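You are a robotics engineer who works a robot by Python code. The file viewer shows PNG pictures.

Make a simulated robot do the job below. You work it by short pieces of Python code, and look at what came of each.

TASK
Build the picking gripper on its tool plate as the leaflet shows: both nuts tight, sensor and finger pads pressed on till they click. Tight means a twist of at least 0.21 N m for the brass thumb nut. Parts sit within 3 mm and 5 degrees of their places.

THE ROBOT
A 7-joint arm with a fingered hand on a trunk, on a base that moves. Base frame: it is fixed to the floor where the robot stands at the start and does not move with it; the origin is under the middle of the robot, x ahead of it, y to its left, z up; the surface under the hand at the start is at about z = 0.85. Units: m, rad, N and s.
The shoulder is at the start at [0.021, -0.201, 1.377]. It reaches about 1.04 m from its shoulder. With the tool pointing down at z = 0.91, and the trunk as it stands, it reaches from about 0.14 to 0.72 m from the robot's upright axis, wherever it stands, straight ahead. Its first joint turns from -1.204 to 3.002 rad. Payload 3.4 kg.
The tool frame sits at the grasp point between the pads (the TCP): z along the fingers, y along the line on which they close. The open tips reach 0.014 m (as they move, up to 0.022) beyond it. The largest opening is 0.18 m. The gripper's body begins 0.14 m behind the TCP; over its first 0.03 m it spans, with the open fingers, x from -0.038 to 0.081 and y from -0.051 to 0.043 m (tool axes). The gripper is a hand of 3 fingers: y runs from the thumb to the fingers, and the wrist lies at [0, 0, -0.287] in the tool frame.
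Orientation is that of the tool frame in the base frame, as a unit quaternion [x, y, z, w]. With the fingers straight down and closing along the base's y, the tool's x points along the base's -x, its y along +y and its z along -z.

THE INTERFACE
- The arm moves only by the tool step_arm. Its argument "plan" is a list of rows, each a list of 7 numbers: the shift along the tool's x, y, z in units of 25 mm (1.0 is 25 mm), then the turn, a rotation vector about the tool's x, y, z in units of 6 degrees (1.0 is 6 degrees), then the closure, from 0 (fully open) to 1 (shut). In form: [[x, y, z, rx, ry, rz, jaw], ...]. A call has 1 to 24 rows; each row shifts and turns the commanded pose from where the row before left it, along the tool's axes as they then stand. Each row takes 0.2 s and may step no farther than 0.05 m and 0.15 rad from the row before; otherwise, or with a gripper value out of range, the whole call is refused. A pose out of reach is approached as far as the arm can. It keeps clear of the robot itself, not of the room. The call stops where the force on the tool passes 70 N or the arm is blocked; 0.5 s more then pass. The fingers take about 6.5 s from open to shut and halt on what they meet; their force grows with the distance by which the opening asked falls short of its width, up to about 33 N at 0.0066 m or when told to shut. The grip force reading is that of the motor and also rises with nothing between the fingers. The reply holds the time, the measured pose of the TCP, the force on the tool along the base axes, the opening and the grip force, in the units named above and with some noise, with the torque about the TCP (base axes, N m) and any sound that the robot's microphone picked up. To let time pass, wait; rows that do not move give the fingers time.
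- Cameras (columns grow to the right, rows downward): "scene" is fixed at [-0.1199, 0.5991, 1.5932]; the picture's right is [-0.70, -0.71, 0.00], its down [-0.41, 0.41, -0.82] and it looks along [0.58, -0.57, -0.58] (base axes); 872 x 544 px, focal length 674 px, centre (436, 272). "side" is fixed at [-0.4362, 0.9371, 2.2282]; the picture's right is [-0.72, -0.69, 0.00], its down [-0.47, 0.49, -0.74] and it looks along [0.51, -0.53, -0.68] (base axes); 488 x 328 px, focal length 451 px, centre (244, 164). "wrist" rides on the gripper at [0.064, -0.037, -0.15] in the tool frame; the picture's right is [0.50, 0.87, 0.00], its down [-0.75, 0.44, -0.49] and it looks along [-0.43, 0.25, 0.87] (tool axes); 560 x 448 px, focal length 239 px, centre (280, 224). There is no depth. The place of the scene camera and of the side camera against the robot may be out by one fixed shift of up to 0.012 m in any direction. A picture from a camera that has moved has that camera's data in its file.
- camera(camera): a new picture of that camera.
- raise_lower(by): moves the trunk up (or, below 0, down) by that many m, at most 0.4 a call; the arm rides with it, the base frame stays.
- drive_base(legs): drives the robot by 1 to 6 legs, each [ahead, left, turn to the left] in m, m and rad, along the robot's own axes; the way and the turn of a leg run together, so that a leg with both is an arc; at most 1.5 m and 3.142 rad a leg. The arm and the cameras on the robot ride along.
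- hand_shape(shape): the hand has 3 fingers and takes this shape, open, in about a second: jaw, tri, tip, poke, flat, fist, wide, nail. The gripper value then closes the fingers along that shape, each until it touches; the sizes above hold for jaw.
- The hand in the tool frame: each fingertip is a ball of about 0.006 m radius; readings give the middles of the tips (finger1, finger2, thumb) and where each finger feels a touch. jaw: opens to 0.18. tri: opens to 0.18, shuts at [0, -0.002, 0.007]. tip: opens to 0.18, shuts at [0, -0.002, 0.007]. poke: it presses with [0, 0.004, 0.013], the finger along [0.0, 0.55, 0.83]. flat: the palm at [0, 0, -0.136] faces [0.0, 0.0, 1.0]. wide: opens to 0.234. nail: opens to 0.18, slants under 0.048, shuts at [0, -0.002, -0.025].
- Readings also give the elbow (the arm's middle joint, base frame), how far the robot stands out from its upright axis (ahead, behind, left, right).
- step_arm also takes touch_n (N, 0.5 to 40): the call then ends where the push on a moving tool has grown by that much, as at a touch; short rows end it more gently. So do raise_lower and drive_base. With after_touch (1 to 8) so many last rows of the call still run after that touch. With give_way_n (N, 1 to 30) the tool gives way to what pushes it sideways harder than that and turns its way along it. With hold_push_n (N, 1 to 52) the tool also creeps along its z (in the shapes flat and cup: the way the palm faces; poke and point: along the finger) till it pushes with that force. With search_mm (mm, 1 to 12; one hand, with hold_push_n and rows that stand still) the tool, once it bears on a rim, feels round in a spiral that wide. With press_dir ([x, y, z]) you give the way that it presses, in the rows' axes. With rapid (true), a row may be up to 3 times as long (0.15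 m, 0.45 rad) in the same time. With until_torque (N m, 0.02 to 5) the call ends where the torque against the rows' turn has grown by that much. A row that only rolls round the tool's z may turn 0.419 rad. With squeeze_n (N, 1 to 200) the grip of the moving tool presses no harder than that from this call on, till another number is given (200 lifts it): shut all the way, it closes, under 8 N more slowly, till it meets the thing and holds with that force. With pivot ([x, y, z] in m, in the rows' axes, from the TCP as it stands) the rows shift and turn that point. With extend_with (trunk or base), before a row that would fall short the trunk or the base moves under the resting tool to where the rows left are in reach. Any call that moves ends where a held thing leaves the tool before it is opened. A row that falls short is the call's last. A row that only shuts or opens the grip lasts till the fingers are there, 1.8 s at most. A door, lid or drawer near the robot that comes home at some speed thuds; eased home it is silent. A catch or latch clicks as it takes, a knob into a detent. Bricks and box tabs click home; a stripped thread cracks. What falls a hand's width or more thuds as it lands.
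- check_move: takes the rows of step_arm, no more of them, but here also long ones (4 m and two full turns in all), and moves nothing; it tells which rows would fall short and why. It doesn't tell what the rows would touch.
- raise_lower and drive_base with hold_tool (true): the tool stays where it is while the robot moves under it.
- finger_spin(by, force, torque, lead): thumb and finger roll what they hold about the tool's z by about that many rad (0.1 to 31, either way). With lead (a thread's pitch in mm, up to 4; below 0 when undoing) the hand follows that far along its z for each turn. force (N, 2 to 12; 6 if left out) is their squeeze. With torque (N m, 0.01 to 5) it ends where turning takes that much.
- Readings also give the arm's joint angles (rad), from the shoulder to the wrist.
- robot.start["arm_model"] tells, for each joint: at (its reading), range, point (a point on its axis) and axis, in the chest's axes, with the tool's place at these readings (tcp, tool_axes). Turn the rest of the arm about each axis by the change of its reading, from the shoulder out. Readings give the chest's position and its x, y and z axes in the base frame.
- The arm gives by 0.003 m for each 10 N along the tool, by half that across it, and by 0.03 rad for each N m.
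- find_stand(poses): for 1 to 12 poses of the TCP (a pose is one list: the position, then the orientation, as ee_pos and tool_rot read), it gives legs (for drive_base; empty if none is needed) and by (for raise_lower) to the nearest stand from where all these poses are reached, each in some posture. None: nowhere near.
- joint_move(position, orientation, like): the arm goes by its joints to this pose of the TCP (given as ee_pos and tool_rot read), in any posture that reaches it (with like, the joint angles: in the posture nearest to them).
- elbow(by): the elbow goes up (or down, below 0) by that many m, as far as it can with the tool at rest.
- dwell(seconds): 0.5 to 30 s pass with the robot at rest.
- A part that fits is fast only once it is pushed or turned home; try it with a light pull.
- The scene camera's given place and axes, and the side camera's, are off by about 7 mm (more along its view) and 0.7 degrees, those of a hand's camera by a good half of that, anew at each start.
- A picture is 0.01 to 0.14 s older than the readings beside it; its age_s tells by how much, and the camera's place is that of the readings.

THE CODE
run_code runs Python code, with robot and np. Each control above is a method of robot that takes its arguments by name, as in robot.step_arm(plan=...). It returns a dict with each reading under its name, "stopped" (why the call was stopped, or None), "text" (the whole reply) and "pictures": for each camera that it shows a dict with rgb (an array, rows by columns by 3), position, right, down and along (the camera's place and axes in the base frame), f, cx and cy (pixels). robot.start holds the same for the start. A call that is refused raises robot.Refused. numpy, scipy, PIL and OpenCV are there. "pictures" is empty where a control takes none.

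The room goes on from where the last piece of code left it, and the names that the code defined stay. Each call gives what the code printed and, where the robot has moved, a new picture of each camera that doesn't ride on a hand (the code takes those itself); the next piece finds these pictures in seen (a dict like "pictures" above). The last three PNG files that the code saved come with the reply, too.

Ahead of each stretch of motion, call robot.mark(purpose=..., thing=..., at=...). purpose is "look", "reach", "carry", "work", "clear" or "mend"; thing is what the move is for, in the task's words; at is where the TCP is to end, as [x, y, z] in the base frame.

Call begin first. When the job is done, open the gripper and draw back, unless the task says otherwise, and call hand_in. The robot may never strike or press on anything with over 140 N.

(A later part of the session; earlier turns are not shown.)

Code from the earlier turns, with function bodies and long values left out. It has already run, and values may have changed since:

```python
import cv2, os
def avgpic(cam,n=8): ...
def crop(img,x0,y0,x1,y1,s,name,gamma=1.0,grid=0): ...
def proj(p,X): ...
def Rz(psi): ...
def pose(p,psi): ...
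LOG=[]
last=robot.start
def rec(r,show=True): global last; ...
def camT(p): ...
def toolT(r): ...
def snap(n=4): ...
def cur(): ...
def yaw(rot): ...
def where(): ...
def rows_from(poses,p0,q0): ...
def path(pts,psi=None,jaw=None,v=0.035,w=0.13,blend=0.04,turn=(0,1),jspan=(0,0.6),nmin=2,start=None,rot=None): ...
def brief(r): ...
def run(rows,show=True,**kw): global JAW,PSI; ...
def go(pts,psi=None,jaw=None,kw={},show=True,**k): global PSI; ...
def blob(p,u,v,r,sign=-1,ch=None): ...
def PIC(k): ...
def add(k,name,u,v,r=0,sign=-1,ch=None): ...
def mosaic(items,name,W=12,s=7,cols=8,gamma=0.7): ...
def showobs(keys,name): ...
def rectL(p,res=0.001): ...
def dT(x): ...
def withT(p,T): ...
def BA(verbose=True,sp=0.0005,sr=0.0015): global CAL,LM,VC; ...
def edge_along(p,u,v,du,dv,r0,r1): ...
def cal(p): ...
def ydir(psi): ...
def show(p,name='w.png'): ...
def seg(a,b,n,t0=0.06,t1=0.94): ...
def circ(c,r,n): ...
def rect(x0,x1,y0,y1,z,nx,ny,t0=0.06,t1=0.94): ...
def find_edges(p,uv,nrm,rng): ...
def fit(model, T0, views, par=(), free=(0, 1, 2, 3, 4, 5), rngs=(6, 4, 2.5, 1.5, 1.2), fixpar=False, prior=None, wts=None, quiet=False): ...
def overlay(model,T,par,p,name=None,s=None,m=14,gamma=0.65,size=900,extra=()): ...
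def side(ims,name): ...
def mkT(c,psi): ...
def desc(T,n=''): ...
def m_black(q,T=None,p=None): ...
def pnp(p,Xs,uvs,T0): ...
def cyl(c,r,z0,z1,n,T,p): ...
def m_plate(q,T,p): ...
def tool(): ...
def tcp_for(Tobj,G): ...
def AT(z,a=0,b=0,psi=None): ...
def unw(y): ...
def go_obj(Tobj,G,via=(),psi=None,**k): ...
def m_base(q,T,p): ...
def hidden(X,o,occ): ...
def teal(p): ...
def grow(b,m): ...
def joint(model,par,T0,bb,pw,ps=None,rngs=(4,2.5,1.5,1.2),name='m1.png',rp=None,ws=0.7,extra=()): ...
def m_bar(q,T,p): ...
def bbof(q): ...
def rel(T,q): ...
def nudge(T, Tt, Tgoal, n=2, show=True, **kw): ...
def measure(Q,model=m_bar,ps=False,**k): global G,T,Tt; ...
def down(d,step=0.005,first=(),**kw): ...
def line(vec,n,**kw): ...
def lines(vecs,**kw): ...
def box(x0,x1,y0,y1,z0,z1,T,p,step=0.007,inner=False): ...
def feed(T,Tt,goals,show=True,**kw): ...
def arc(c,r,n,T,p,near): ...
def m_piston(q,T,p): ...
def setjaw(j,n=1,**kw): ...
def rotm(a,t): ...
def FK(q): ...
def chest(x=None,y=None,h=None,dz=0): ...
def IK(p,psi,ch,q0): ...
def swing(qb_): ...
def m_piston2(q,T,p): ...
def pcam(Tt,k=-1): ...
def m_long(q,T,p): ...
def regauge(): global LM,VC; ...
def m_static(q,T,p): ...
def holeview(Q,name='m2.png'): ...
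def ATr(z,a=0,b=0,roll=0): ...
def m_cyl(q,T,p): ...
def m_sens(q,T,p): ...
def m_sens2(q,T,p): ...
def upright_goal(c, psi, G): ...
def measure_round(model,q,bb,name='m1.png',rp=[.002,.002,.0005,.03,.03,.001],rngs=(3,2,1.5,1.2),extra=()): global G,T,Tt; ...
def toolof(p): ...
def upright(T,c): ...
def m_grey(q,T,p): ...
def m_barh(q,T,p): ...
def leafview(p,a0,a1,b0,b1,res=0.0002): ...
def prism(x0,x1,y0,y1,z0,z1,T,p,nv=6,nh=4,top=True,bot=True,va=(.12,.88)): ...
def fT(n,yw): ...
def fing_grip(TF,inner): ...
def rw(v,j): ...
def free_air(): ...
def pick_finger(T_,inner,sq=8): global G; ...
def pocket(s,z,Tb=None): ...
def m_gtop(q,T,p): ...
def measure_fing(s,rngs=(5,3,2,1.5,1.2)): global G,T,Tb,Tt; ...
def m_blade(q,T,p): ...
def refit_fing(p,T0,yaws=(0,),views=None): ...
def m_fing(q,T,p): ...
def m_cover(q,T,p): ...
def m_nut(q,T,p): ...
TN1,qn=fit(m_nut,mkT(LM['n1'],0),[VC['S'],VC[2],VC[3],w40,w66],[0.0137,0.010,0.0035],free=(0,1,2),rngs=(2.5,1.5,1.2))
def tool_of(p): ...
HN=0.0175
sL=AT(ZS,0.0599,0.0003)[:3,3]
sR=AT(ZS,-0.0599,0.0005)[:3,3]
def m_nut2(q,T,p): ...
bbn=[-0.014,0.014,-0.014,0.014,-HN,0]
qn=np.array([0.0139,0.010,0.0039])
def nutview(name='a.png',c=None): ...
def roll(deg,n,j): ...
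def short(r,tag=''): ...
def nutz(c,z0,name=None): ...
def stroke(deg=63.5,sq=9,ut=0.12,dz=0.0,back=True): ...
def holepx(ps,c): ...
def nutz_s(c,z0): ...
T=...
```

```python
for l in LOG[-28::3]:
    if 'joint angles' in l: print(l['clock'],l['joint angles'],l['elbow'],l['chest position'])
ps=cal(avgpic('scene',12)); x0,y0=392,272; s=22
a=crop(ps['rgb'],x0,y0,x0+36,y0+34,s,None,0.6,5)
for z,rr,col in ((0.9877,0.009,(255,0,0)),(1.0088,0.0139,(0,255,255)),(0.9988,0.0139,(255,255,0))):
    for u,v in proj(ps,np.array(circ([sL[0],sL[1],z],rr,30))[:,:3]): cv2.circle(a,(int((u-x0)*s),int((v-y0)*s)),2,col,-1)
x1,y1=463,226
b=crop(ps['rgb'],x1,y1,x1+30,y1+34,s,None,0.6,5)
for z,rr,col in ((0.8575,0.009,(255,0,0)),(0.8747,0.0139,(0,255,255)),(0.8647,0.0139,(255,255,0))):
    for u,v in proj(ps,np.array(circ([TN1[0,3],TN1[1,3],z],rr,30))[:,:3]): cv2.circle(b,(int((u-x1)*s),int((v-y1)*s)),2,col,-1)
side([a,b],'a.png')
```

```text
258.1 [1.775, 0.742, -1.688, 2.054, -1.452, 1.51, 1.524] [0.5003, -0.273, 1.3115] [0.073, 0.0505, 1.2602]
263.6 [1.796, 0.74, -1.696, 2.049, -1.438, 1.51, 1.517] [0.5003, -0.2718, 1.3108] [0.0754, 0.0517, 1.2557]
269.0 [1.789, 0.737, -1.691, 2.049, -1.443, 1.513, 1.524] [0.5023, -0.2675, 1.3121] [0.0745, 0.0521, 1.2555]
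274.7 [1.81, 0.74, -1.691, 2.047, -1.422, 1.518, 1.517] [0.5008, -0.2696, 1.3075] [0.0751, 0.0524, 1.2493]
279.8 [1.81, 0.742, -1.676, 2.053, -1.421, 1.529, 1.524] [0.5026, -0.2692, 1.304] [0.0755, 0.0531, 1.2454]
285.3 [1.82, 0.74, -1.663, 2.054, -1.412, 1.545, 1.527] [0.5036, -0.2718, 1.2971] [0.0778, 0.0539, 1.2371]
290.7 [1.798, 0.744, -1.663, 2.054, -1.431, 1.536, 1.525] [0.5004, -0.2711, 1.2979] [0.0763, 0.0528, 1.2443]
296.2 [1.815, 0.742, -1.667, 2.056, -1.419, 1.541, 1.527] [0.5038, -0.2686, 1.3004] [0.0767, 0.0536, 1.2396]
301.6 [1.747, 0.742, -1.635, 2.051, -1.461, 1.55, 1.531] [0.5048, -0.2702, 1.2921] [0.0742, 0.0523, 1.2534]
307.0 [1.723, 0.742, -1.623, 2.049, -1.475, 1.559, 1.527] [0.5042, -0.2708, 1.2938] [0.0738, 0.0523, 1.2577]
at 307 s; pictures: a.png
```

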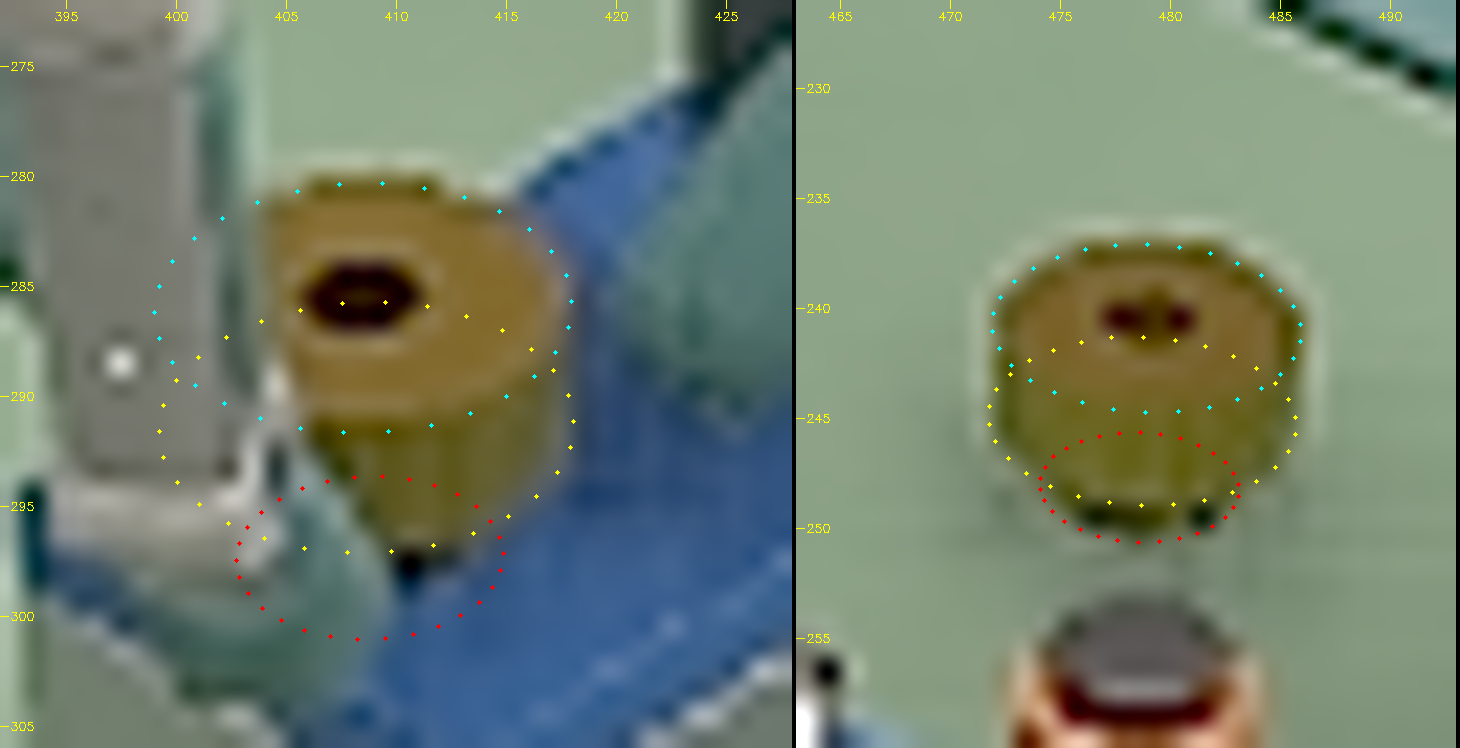

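```python
def stroke2(deg=63.5,sq=9,ut=0.12,dz=0.0,n=4):
    r=run([[0,0,0,0,0,0,1.0]]+roll(deg,n,1.0),False,until_torque=ut,squeeze_n=sq); short(r,'turn')
    if r['stopped'] or r['wrist_torque'][2]>0.11: r=dict(r); r['stopped']=r['stopped'] or 'torque'; return r
    r=run([[0,0,0,0,0,0,0.815]]+([[0,0,dz/0.025,0,0,-1.0,0.815]]+roll(-deg+6,3,0.815)),False)
    if not free_air(): short(r,'back')
    return r
for i in range(12):
    r=stroke2(dz=0.00012)
    if r['stopped'] or not free_air(): break
    print('scene z %.4f'%nutz_s(sL,T[2,3]),end=' '); T,Tt=nutz(sL,T[2,3])
p,ps=nutview(c=sL); print(last['joint angles'],last['elbow'])
```

```text
turn t 309.3 yaw 30.3 [0.4641 0.08   1.0025] F [-0.9, -0.7, 0.0] Tz 0.06 op 0.0238 gf 8.8 touch  []
Traceback (most recent call last):
  File "code121", line 8, in <module>
    r=stroke2(dz=0.00012)
  File "code121", line 4, in stroke2
    r=run([[0,0,0,0,0,0,0.815]]+([[0,0,dz/0.025,0,0,-1.0,0.815]]+roll(-deg+6,3,0.815)),False)
  File "code8", line 56, in run
    r=rec(robot.step_arm(plan=rows[i:i+24],**kw),False); JAW=rows[i:i+24][-1][6]
          ~~~~~~~~~~~~~~^^^^^^^^^^^^^^^^^^^^^^^^
Refused: row 4 steps farther than a row can; nothing moved
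at 309 s; pictures: scene, side
```

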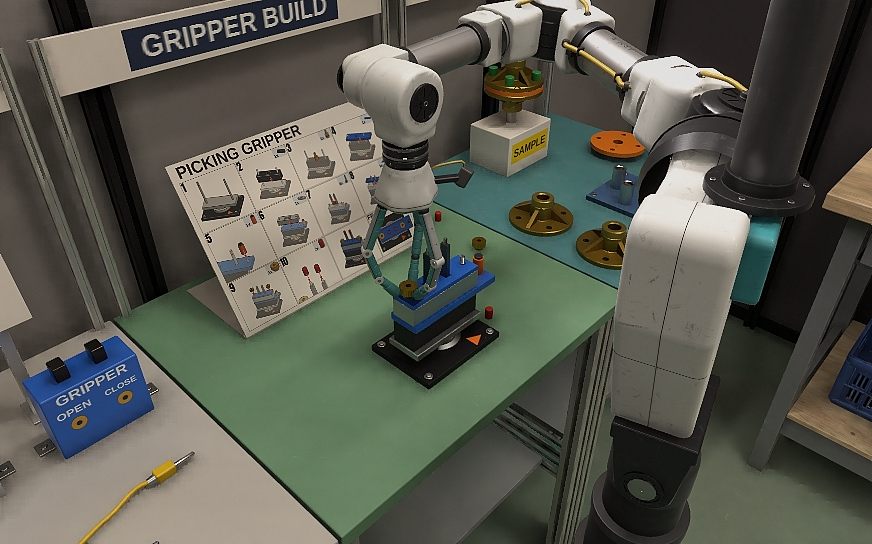

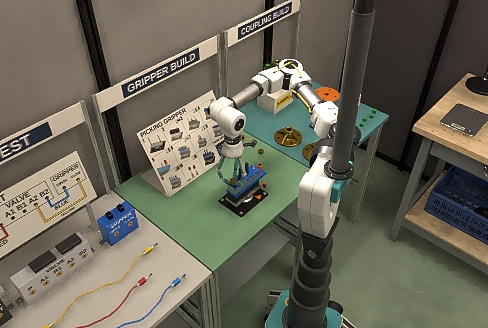

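```python
JO=0.815
def back(deg=63.5,dz=0.0):
    w=np.array([8,22,22,11.5])/63.5*deg
    r=run([[0,0,0,0,0,0,JO]]+[[0,0,(dz/0.025 if i==0 else 0),0,0,float(-a/6),JO] for i,a in enumerate(w)],False)
    if not free_air(): short(r,'back')
    return r
def stroke2(deg=63.5,sq=9,ut=0.12,dz=0.0,n=4):
    r=run([[0,0,0,0,0,0,1.0]]+roll(deg,n,1.0),False,until_torque=ut,squeeze_n=sq); short(r,'turn')
    if r['stopped'] or r['wrist_torque'][2]>0.11: r=dict(r); r['stopped']=r['stopped'] or 'torque'; return r
    return back(deg,dz)
r=back(dz=0.00012); short(r)
for i in range(11):
    if not free_air(): break
    r=stroke2(dz=0.00012)
    if r['stopped']: break
    print('scene z %.4f'%nutz_s(sL,T[2,3]),end=' '); T,Tt=nutz(sL,T[2,3])
p,ps=nutview(c=sL); print(last['joint angles'],last['elbow'])
```

```text
t 311.6 yaw 93.6 [0.4626 0.0791 1.0023] F [-0.5, -0.3, 0.4] Tz 0.02 op 0.0335 gf 0.1   []
turn t 313.9 yaw 30.4 [0.4638 0.0808 1.0027] F [-1.6, 0.1, 0.0] Tz 0.04 op 0.0255 gf 8.7 touch  []
scene z 1.0094 nut top [0.4636 0.0794 1.0086] tool [0.4646 0.0799 1.0028]
turn t 318.5 yaw 30.1 [0.4649 0.0799 1.0023] F [-1.1, -1.2, 0.0] Tz 0.05 op 0.0251 gf 8.4 touch  []
scene z 1.0090 nut top [0.4635 0.0797 1.008 ] tool [0.4642 0.0797 1.0022]
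turn t 323.1 yaw 30.4 [0.465  0.0796 1.0008] F [0.5, -0.1, 0.2] Tz 0.02 op 0.0254 gf 5.7 touch  []
scene z 1.0087 nut top [0.4635 0.0798 1.0071] tool [0.4639 0.0792 1.0025]
turn t 328.0 yaw 30.1 [0.4631 0.0805 1.002 ] F [-2.4, -0.7, 0.2] Tz 0.02 op 0.0243 gf 6.4 touch  []
scene z 1.0086 nut top [0.4633 0.0799 1.0074] tool [0.4646 0.0791 1.0024]
turn t 332.8 yaw 30.3 [0.4627 0.0807 1.0018] F [-0.6, -1.2, 1.0] Tz 0.01 op 0.0239 gf 8.7 touch  []
scene z 1.0084 nut top [0.4635 0.0798 1.0074] tool [0.4639 0.0795 1.0017]
turn t 337.5 yaw 30.4 [0.4629 0.0802 1.0006] F [-2.7, -0.5, 0.4] Tz 0.03 op 0.0257 gf 9.2 touch  []
scene z 1.0082 nut top [0.4636 0.0798 1.0076] tool [0.4638 0.0795 1.0028]
turn t 342.1 yaw 30.4 [0.464  0.0804 1.0011] F [-0.2, -2.2, 0.1] Tz 0.01 op 0.0231 gf 8.9 touch  []
scene z 1.0081 nut top [0.4634 0.0796 1.0073] tool [0.4641 0.0798 1.0017]
turn t 346.9 yaw 30.4 [0.4641 0.0815 1.0017] F [-1.1, 1.9, 0.6] Tz 0.01 op 0.0246 gf 6.5 touch  []
scene z 1.0081 nut top [0.4633 0.08   1.0066] tool [0.4644 0.0786 1.0022]
turn t 351.4 yaw 30.1 [0.4632 0.0797 1.0012] F [-1.7, -1.7, -0.6] Tz 0.05 op 0.0232 gf 7.6 touch  []
scene z 1.0078 nut top [0.4635 0.0798 1.0066] tool [0.4644 0.0791 1.001 ]
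turn t 356.0 yaw 30.3 [0.4645 0.0799 1.0007] F [0.1, -0.4, 0.5] Tz 0.03 op 0.0223 gf 6.3 touch  []
scene z 1.0077 nut top [0.4633 0.0799 1.0062] tool [0.4635 0.0798 1.002 ]
turn t 360.8 yaw 30.6 [0.4643 0.0804 1.0011] F [-0.6, -0.4, -0.6] Tz 0.04 op 0.0231 gf 9.1 touch  []
scene z 1.0077 nut top [0.4635 0.0797 1.0066] tool [0.4643 0.0799 1.0017]
WP 96 cam in tool [ 0.0633 -0.0377 -0.1509] [-0.4673 -0.2688  1.0208]
[1.676, 0.74, -1.602, 2.046, -1.506, 1.564, 1.525] [0.5059, -0.2702, 1.2916]
at 363 s; pictures: scene, side, a.png
```

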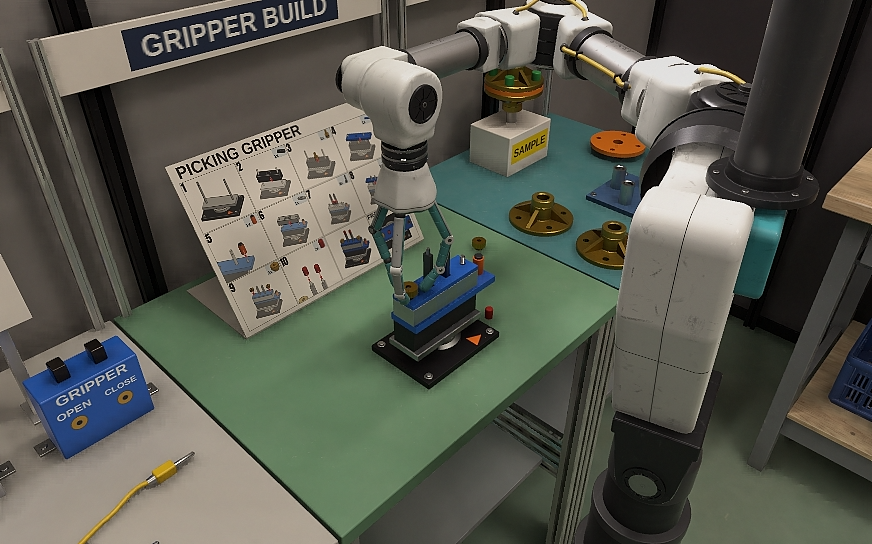

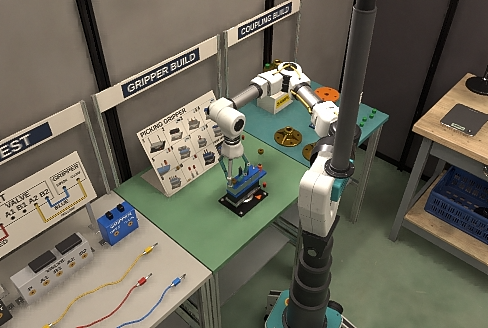

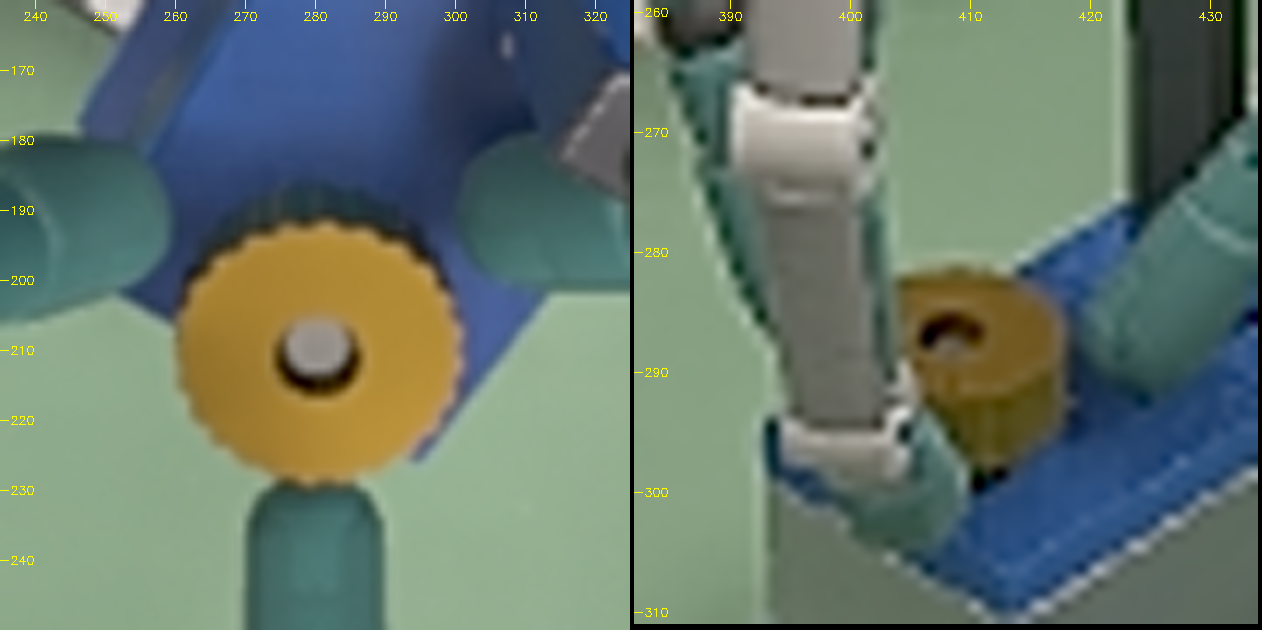

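```python
NS=24
for i in range(16):
    if not free_air(): break
    r=stroke2(dz=0.00018,n=5); NS+=1
    if r['stopped']: break
    T,Tt=nutz(sL,T[2,3])
p,ps=nutview(c=sL); print(NS,last['joint angles'],last['elbow'])
```

```text
turn t 365.6 yaw 37.9 [0.4639 0.08   1.0011] F [-0.6, 0.4, 0.9] Tz 0.18 op 0.0251 gf 9.1 touch stopped in row 6: the torque grew by the amount asked; the commanded pose is now the measured one []
WP 97 cam in tool [ 0.0641 -0.0388 -0.1494] [-0.4666 -0.2688  1.0201]
25 [1.689, 0.742, -1.616, 2.049, -1.501, 1.555, 2.501] [0.5036, -0.272, 1.2936]
at 366 s; pictures: scene, side, a.png
```

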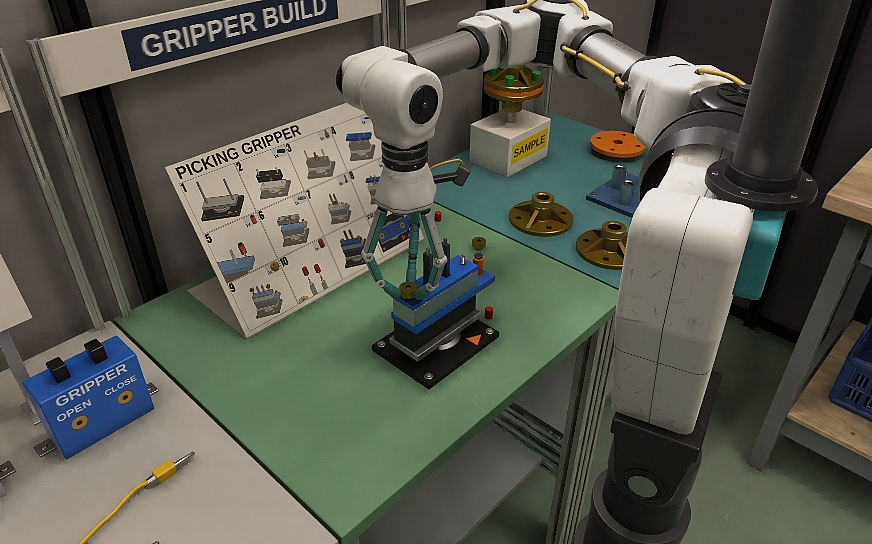

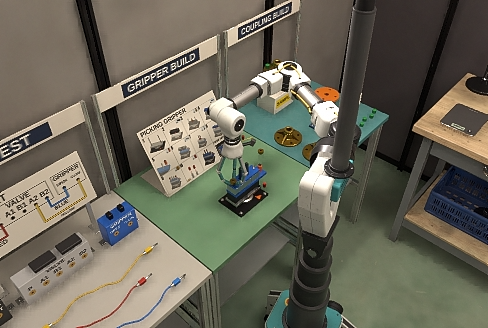

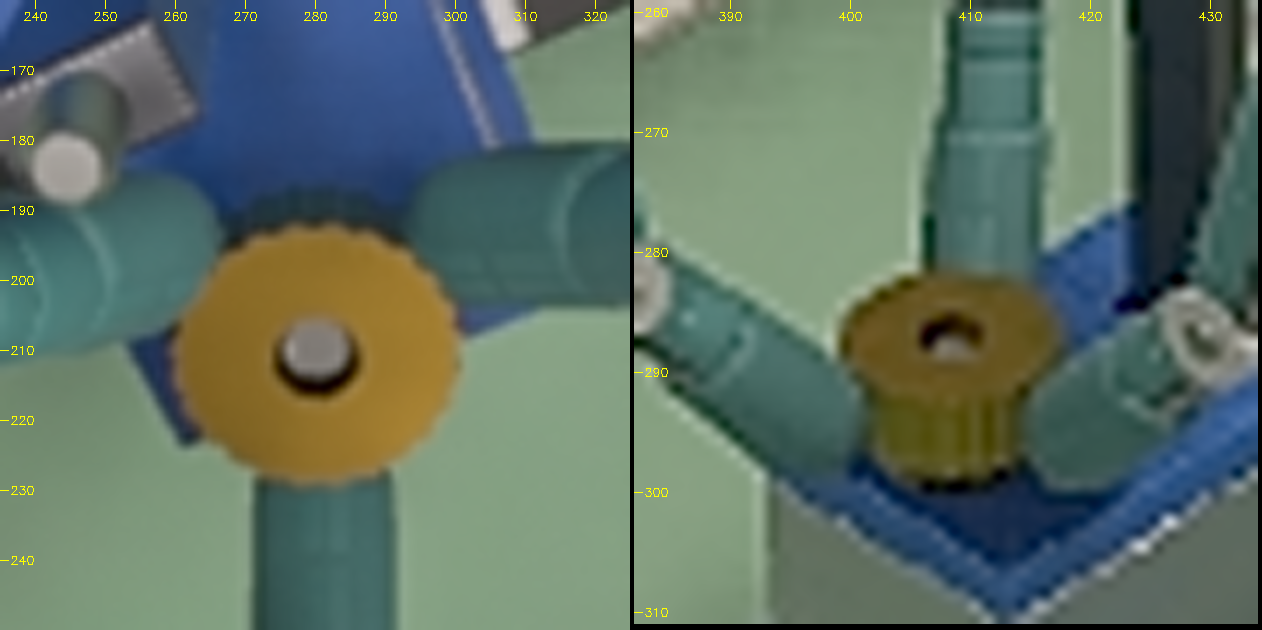

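```python
print(robot.camera(camera='wrist').keys())
r=run([[0,0,0,0,0,0,JO]]+roll(-45,4,JO),False); short(r,'back')
r=setjaw(1.0,1,squeeze_n=20,show=False); short(r,'shut'); print(r['fingertips'])
pA=avgpic('wrist',4)
r=run([[0,0,0,0,0,2/6,1.0]]*22,False,until_torque=0.27); short(r,'tight'); print(r['fingertips'])
p,ps=nutview(c=sL)
```

```text
dict_keys(['stopped', 'text', 'taken', 'pictures'])
back t 367.9 yaw 83.0 [0.4643 0.0806 1.001 ] F [-0.6, 0.3, -0.7] Tz -0.01 op 0.032 gf 0.0   []
shut t 369.0 yaw 83.2 [0.4653 0.0802 1.0007] F [0.5, -0.8, -0.4] Tz -0.02 op 0.023 gf 19.2 touch  []
[[0.0143, 0.0091, 0.0075], [-0.0156, 0.008, 0.007], [-0.0004, -0.0152, 0.006]]
tight t 373.1 yaw 61.3 [0.4635 0.0806 0.9996] F [1.8, -0.3, 0.4] Tz 0.26 op 0.0236 gf 20.3 touch stopped in row 13: the torque grew by the amount asked; the commanded pose is now the measured one []
[[0.0137, 0.0093, 0.0063], [-0.0156, 0.008, 0.007], [-0.0002, -0.016, 0.0056]]
WP 98 cam in tool [ 0.065  -0.0371 -0.1503] [-0.4667 -0.2696  1.0261]
at 373 s; pictures: scene, side, a.png
```

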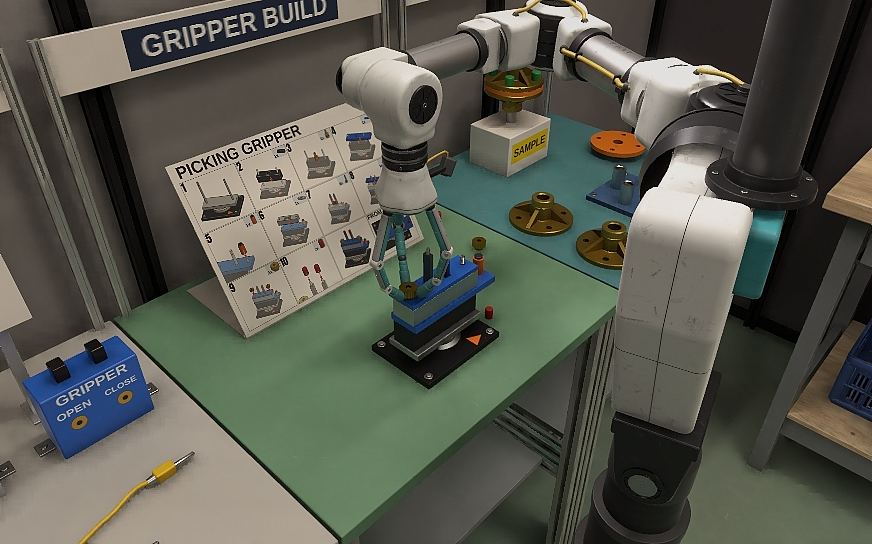

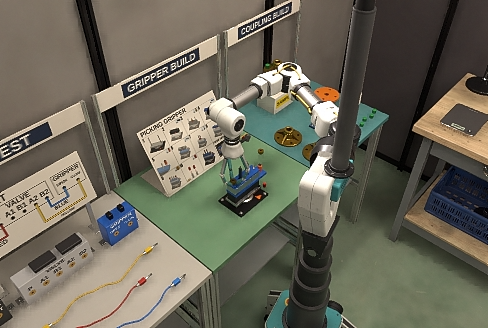

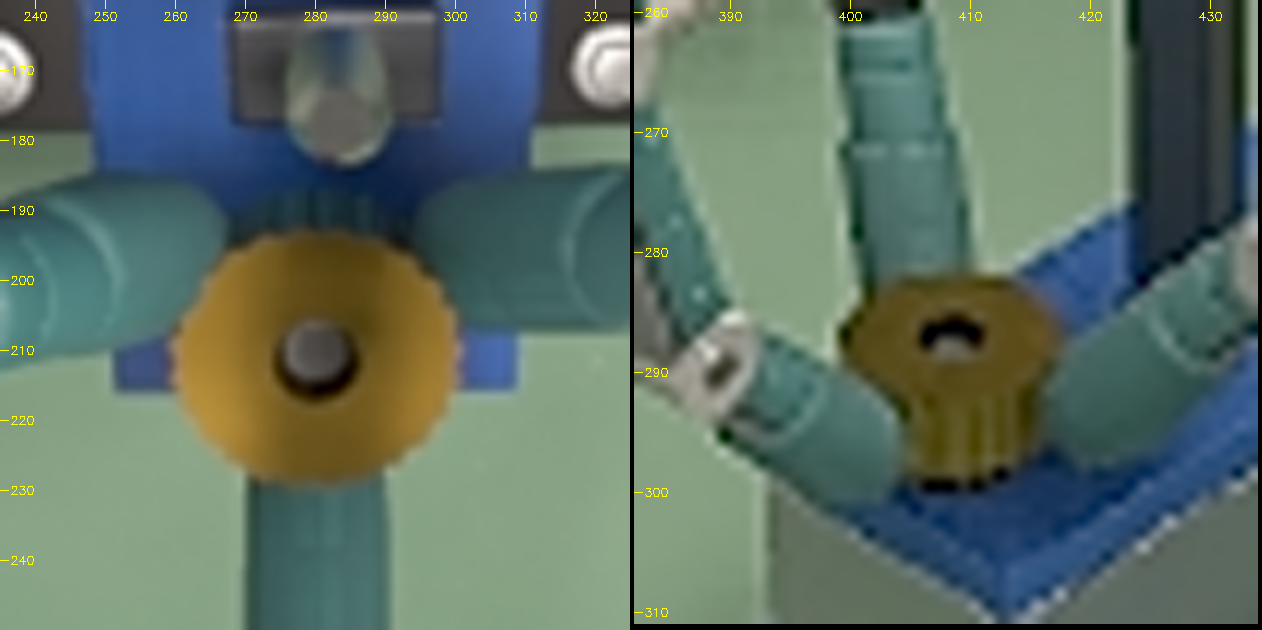

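```python
r=run([[0,0,0,0,0,2/6,1.0]]*5,False,until_torque=0.1); short(r,'tight')
tz=[r['wrist_torque'][2]]
for i in range(2): r=rec(robot.dwell(seconds=0.5),False); tz.append(r['wrist_torque'][2])
print(tz); brief(r)
T,Tt=nutz(sL,1.006,'m1.png')
print('Tz bias',np.mean([l['wrist_torque'][2] for l in LOG[-80:] if 'wrist_torque' in l and 'touch' not in l]))
```

```text
tight t 374.5 yaw 51.4 [0.4638 0.0805 0.9998] F [0.1, 2.3, -0.4] Tz 0.39 op 0.0236 gf 19.9 touch  []
[0.39, 0.33, 0.35]
clock: 375.5 | ee_pos: [0.4637, 0.0806, 0.9998] | contact_force: [-0.2, 2.3, 0.7] | mean force: [-0.67, 2.63, 0.35] | wrist_torque: [0.02, -0.01, 0.35] | opening: 0.0239 | grasp_force: 19.6 | fingertips: [[0.0153, 0.0087, 0.0065], [-0.0156, 0.008, 0.007], [-0.0002, -0.016, 0.0056]] | touch: [[0.0125, 0.0076, 0.0066], [-0.0116, 0.0075, 0.0071], [-0.0002, -0.0129, 0.006]] | joint angles: [1.669, 0.745, -1.593, 2.047, -1.508, 1.569, 2.264] | elbow: [0.5049, -0.2735, 1.2876]
nut top [0.4635 0.0798 1.0066] tool [0.464  0.0797 1.0003]
Tz bias -0.010666666666666668
at 376 s; pictures: scene, side, m1.png
```

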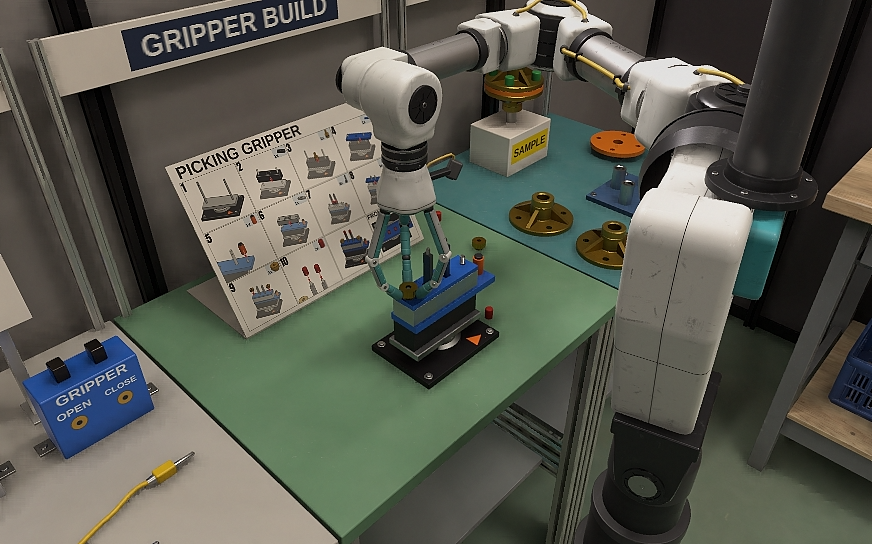

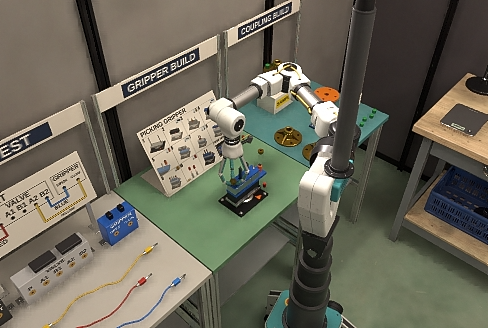

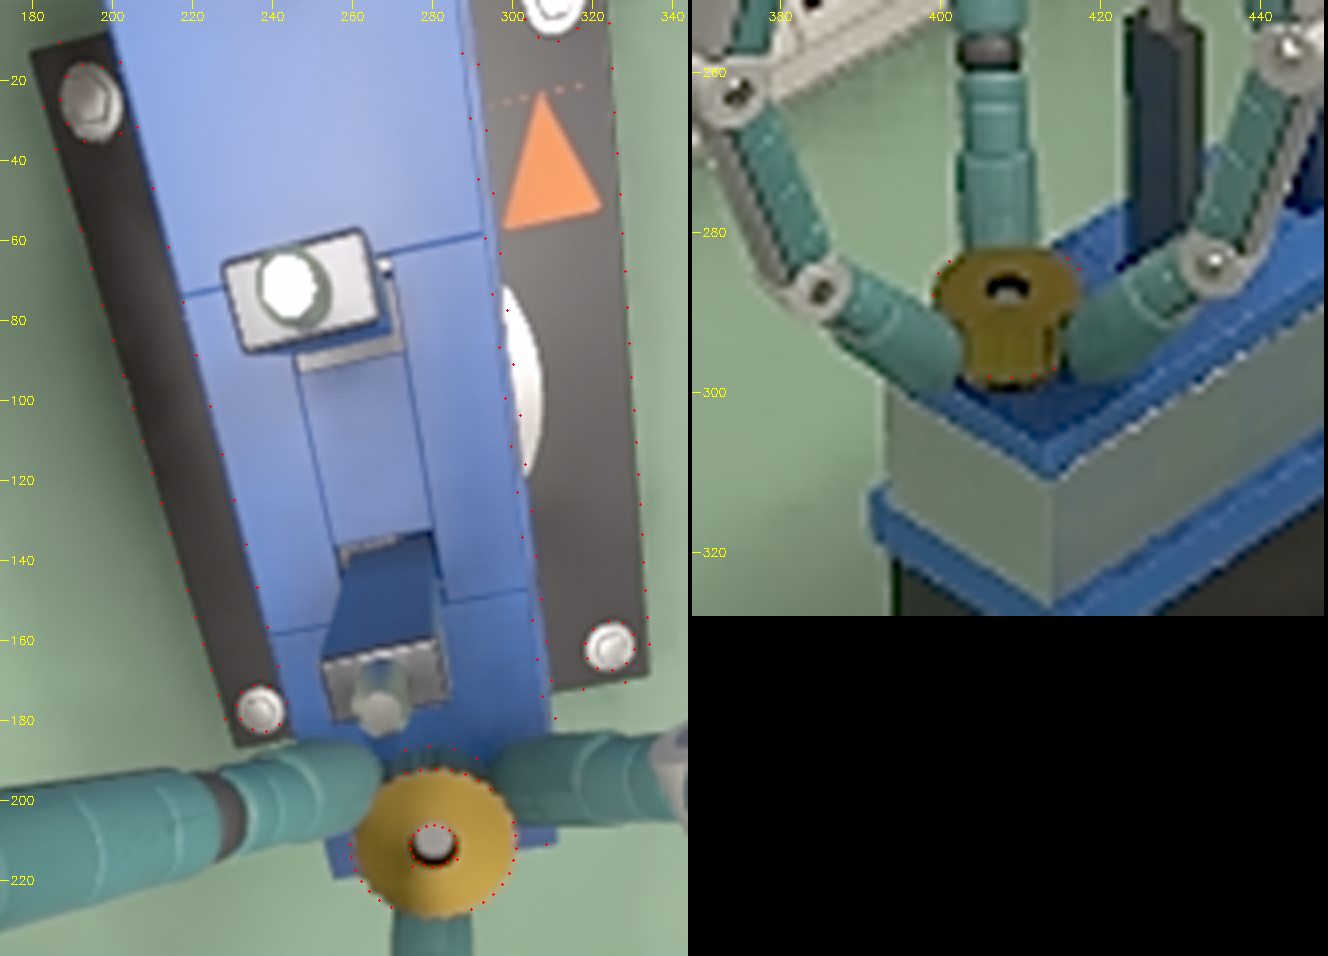

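```python
PSI=51.4
robot.mark(purpose='clear',thing='brass thumb nut',at=[0.464,0.08,1.09])
r=setjaw(0.76,1,show=False); short(r)
c=TN1[:3,3]
robot.mark(purpose='reach',thing='brass thumb nut',at=[float(c[0]),float(c[1]),0.870])
p0=cur()[0]
r=go([[p0[0],p0[1],1.115],[c[0],c[1],1.04],[c[0],c[1],0.902]],psi=140,jaw=0.76,v=0.03,blend=[0.04,0.08],turn=(0.17,0.85),kw=dict(squeeze_n=10))
p=cal(snap()); show(p)
Tn,_=fit(m_nut,TN1,[p],qn,free=(0,1),fixpar=True,rngs=(4,2.5,1.5)); desc(Tn)
Tt=tool_of(p); d=Tn[:3,3]-Tt[:3,3]; print(d)
```

```text
t 376.8 yaw 50.9 [0.4648 0.0793 1.0008] F [0.0, 0.7, -0.4] Tz -0.01 op 0.0423 gf 0.0   []
clock: 381.5 | ee_pos: [0.6085, -0.239, 0.9016] | contact_force: [0.3, -0.5, 0.2] | wrist_torque: [0.0, 0.04, -0.02] | opening: 0.043 | grasp_force: 0.0 | fingertips: [[0.0234, 0.0139, 0.0075], [-0.0251, 0.0142, 0.0069], [-0.0004, -0.0286, 0.0072]] | joint angles: [1.463, 1.401, -1.635, 1.73, -1.632, 1.388, -0.246] | elbow: [0.3415, -0.4627, 1.2592] | joints allow a turn about the tool's z of: [3.142, -2.618]
TCP [ 0.6071 -0.2389  0.9018] yaw 139.88 z axis [-0.0014 -0.0024 -1.    ]
WP 99 cam in tool [ 0.0632 -0.0364 -0.15  ] [-0.4682 -0.2699  1.0228]
fit: n 42 med 0.11 par 
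 pos [ 0.608  -0.2408  0.8746] yaw,pitch,roll [0. 0. 0.]
[ 0.0009 -0.0019 -0.0272]
at 382 s; pictures: scene, side, w.png
```

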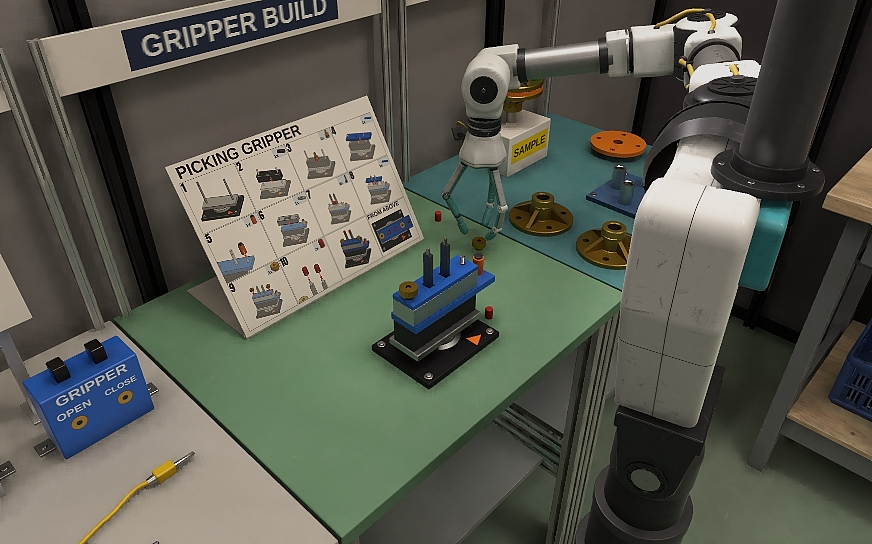

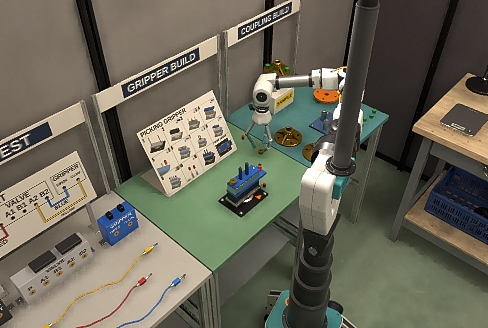

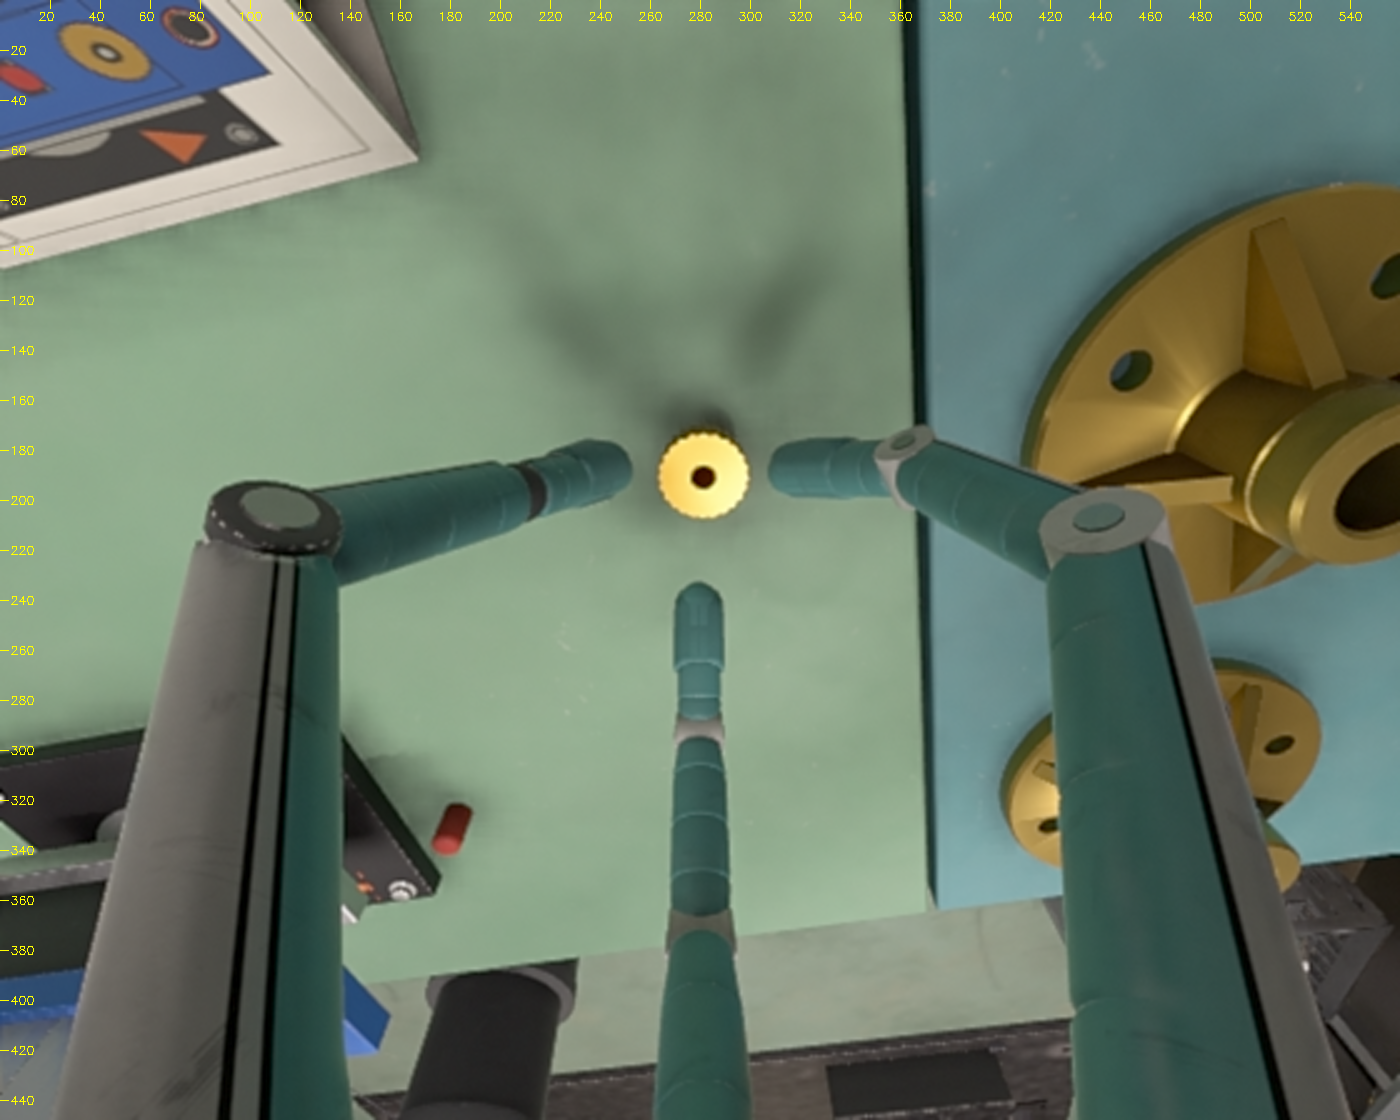

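```python
d=Tn[:3,3]-(Tt@[-0.0009,0,0,1])[:3]; dz=0.8700-0.9017
r=lines([[d[0]/2,d[1]/2,dz*0.2]]*2+[[0,0,dz*0.15]]*4,touch_n=3)
p=cal(snap()); Tn,_=fit(m_nut,Tn,[p],qn,free=(0,1),fixpar=True,rngs=(4,2.5,1.5)); Tt=tool_of(p); e=(np.linalg.inv(Tt)@Tn)[:3,3]; print(e, Tt[:3,3])
if free_air() and abs((Tt[2,3]+r['ee_pos'][2])/2-0.87)<0.0018 and np.linalg.norm(e[:2]-[-0.001,0])<0.002:
    r=setjaw(1.0,1,squeeze_n=10)
    p=cal(snap()); Tn,_=fit(m_nut,Tn,[p],qn,free=(0,1,2),fixpar=True,rngs=(4,2.5,1.5)); Tt=tool_of(p); G=np.linalg.inv(Tt)@Tn; print(G)
p,ps=nutview(c=Tn[:3,3])
```

```text
clock: 383.3 | ee_pos: [0.6096, -0.2416, 0.8694] | contact_force: [-0.7, 0.4, 0.2] | wrist_torque: [0.01, -0.03, 0.01] | opening: 0.043 | grasp_force: 0.1 | fingertips: [[0.0234, 0.0139, 0.0075], [-0.0251, 0.0142, 0.0069], [-0.0004, -0.0286, 0.0072]] | joint angles: [1.41, 1.388, -1.653, 1.7, -1.648, 1.318, -0.255] | elbow: [0.3448, -0.4613, 1.255] | joints allow a turn about the tool's z of: [3.142, -2.618]
WP 100 cam in tool [ 0.0645 -0.0356 -0.1523] [-0.4655 -0.2689  1.0227]
fit: n 42 med 0.22 par 
[-0.0013  0.     -0.0028] [ 0.6091 -0.243   0.8717]
clock: 384.7 | ee_pos: [0.6096, -0.2416, 0.8691] | contact_force: [0.1, 0.7, -0.5] | mean force: [-0.02, 0.11, 0.25] | wrist_torque: [-0.01, 0.03, 0.0] | opening: 0.0251 | grasp_force: 9.7 | fingertips: [[0.0151, 0.009, 0.0067], [-0.0161, 0.0086, 0.007], [0.0002, -0.017, 0.0051]] | touch: [[0.0122, 0.0077, 0.0078], [-0.0132, 0.0068, 0.0077], [0.0005, -0.0137, 0.0056]] | joint angles: [1.41, 1.388, -1.653, 1.702, -1.648, 1.318, -0.255] | elbow: [0.3448, -0.4613, 1.255] | joints allow a turn about the tool's z of: [3.142, -2.618]
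WP 101 cam in tool [ 0.0648 -0.0356 -0.1523] [-0.4669 -0.2699  1.0224]
fit: n 42 med 0.15 par 
[[ 0.7649 -0.6441  0.0011 -0.    ]
 [-0.6441 -0.7649  0.0015  0.0009]
 [-0.0002 -0.0019 -1.     -0.0052]
 [ 0.      0.      0.      1.    ]]
WP 102 cam in tool [ 0.0648 -0.0356 -0.1523] [-0.4669 -0.2699  1.0224]
at 385 s; pictures: scene, side, a.png
```

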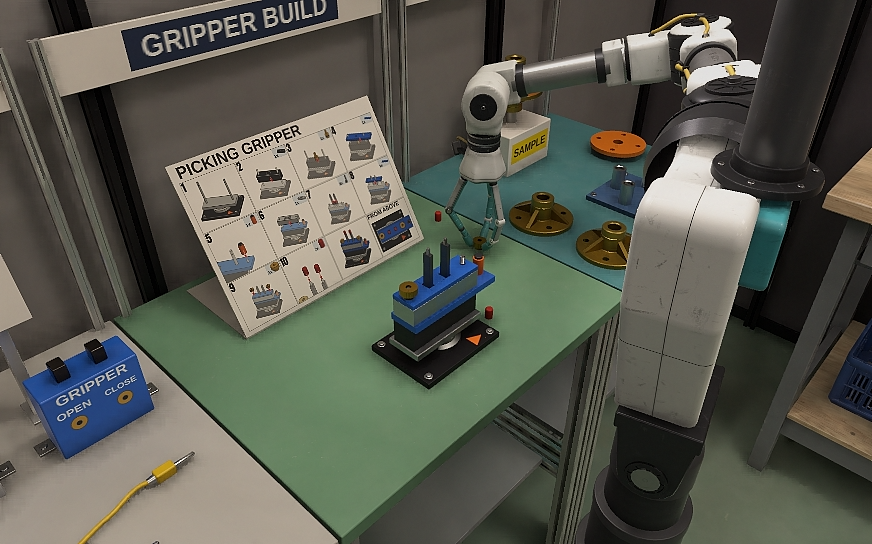

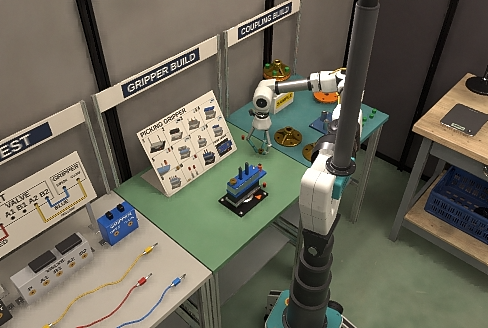

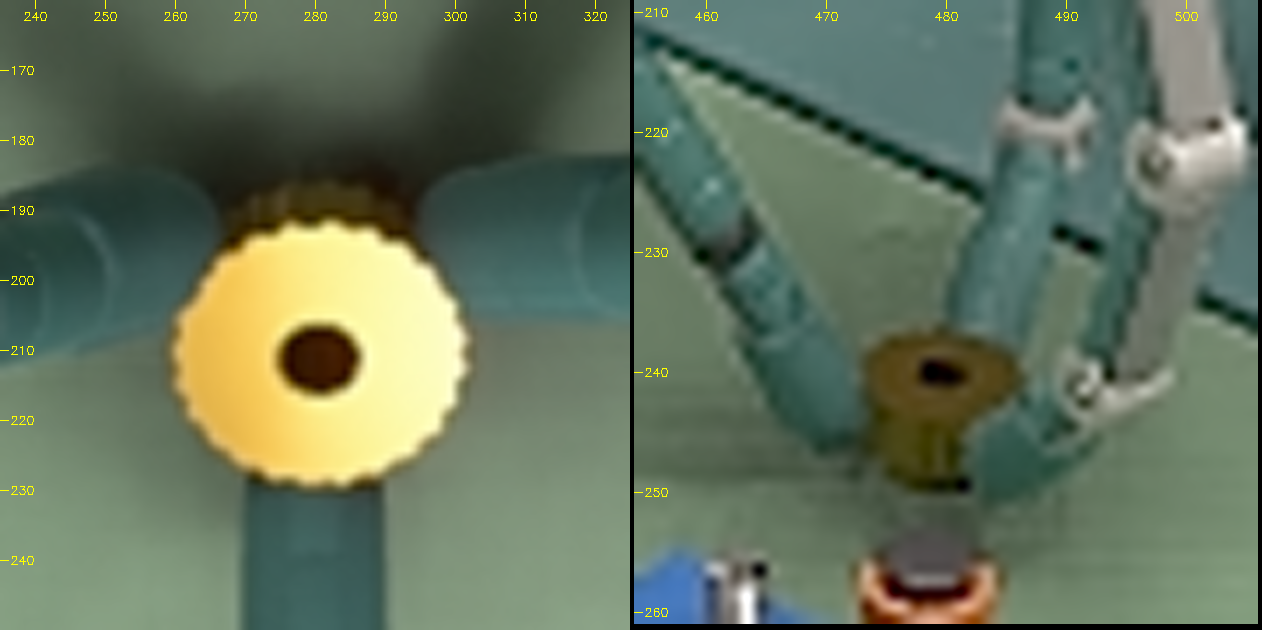

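```python
t,q=tcp_for(upright_goal(sR+[0,0,HN+0.0055],140,G),G); print(t,yaw(q))
robot.mark(purpose='carry',thing='brass thumb nut',at=[float(t[0]),float(t[1]),1.005])
p0=cur()[0]
r=go([[p0[0],p0[1],1.04],[t[0],t[1],1.065],t],psi=yaw(q),rot=q,v=0.03,blend=[0.10,0.03],turn=(0.2,0.8))
measure_round(m_nut2,qn,bbn,rp=[.002,.002,.001,.02,.02,.001],extra=[sR])
print('bottom - stud mm',((T@[0,0,-HN,1])[:3]-sR)*1000)
```

```text
[ 0.4678 -0.0391  1.0204] 140.00004799181949
clock: 388.5 | ee_pos: [0.4703, -0.0394, 1.0196] | contact_force: [0.3, 0.2, -0.9] | wrist_torque: [-0.02, 0.01, 0.01] | opening: 0.0251 | grasp_force: 10.5 | fingertips: [[0.0151, 0.009, 0.0067], [-0.015, 0.0092, 0.0072], [0.0002, -0.017, 0.0051]] | touch: [[0.0124, 0.0078, 0.0066], [-0.0131, 0.0069, 0.0074], [0.0007, -0.0125, 0.006]] | joint angles: [1.635, 1.1, -1.515, 2.183, -1.503, 1.641, 0.506] | elbow: [0.4323, -0.3878, 1.2828] | joints allow a turn about the tool's z of: [2.443, -3.491]
TCP [ 0.4696 -0.0407  1.0198] yaw 139.85 z axis [-0.0041  0.0006 -1.    ]
WP 103 cam in tool [ 0.0643 -0.0356 -0.1502] [-0.4663 -0.2684  1.0237]
edges [112, 49, 9] tool corr [ 0.0001 -0.0004 -0.0001  0.0005  0.      0.0007]
shift in hand pos [ 0.     -0.0001 -0.    ] yaw,pitch,roll [ 0.   -0.46 -0.15]
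 pos [ 0.4694 -0.0411  1.025 ] yaw,pitch,roll [-0.1  -0.25  0.02]
bottom - stud mm [ 2.2878 -1.4522  4.9105]
at 389 s; pictures: scene, side, m1.png
```

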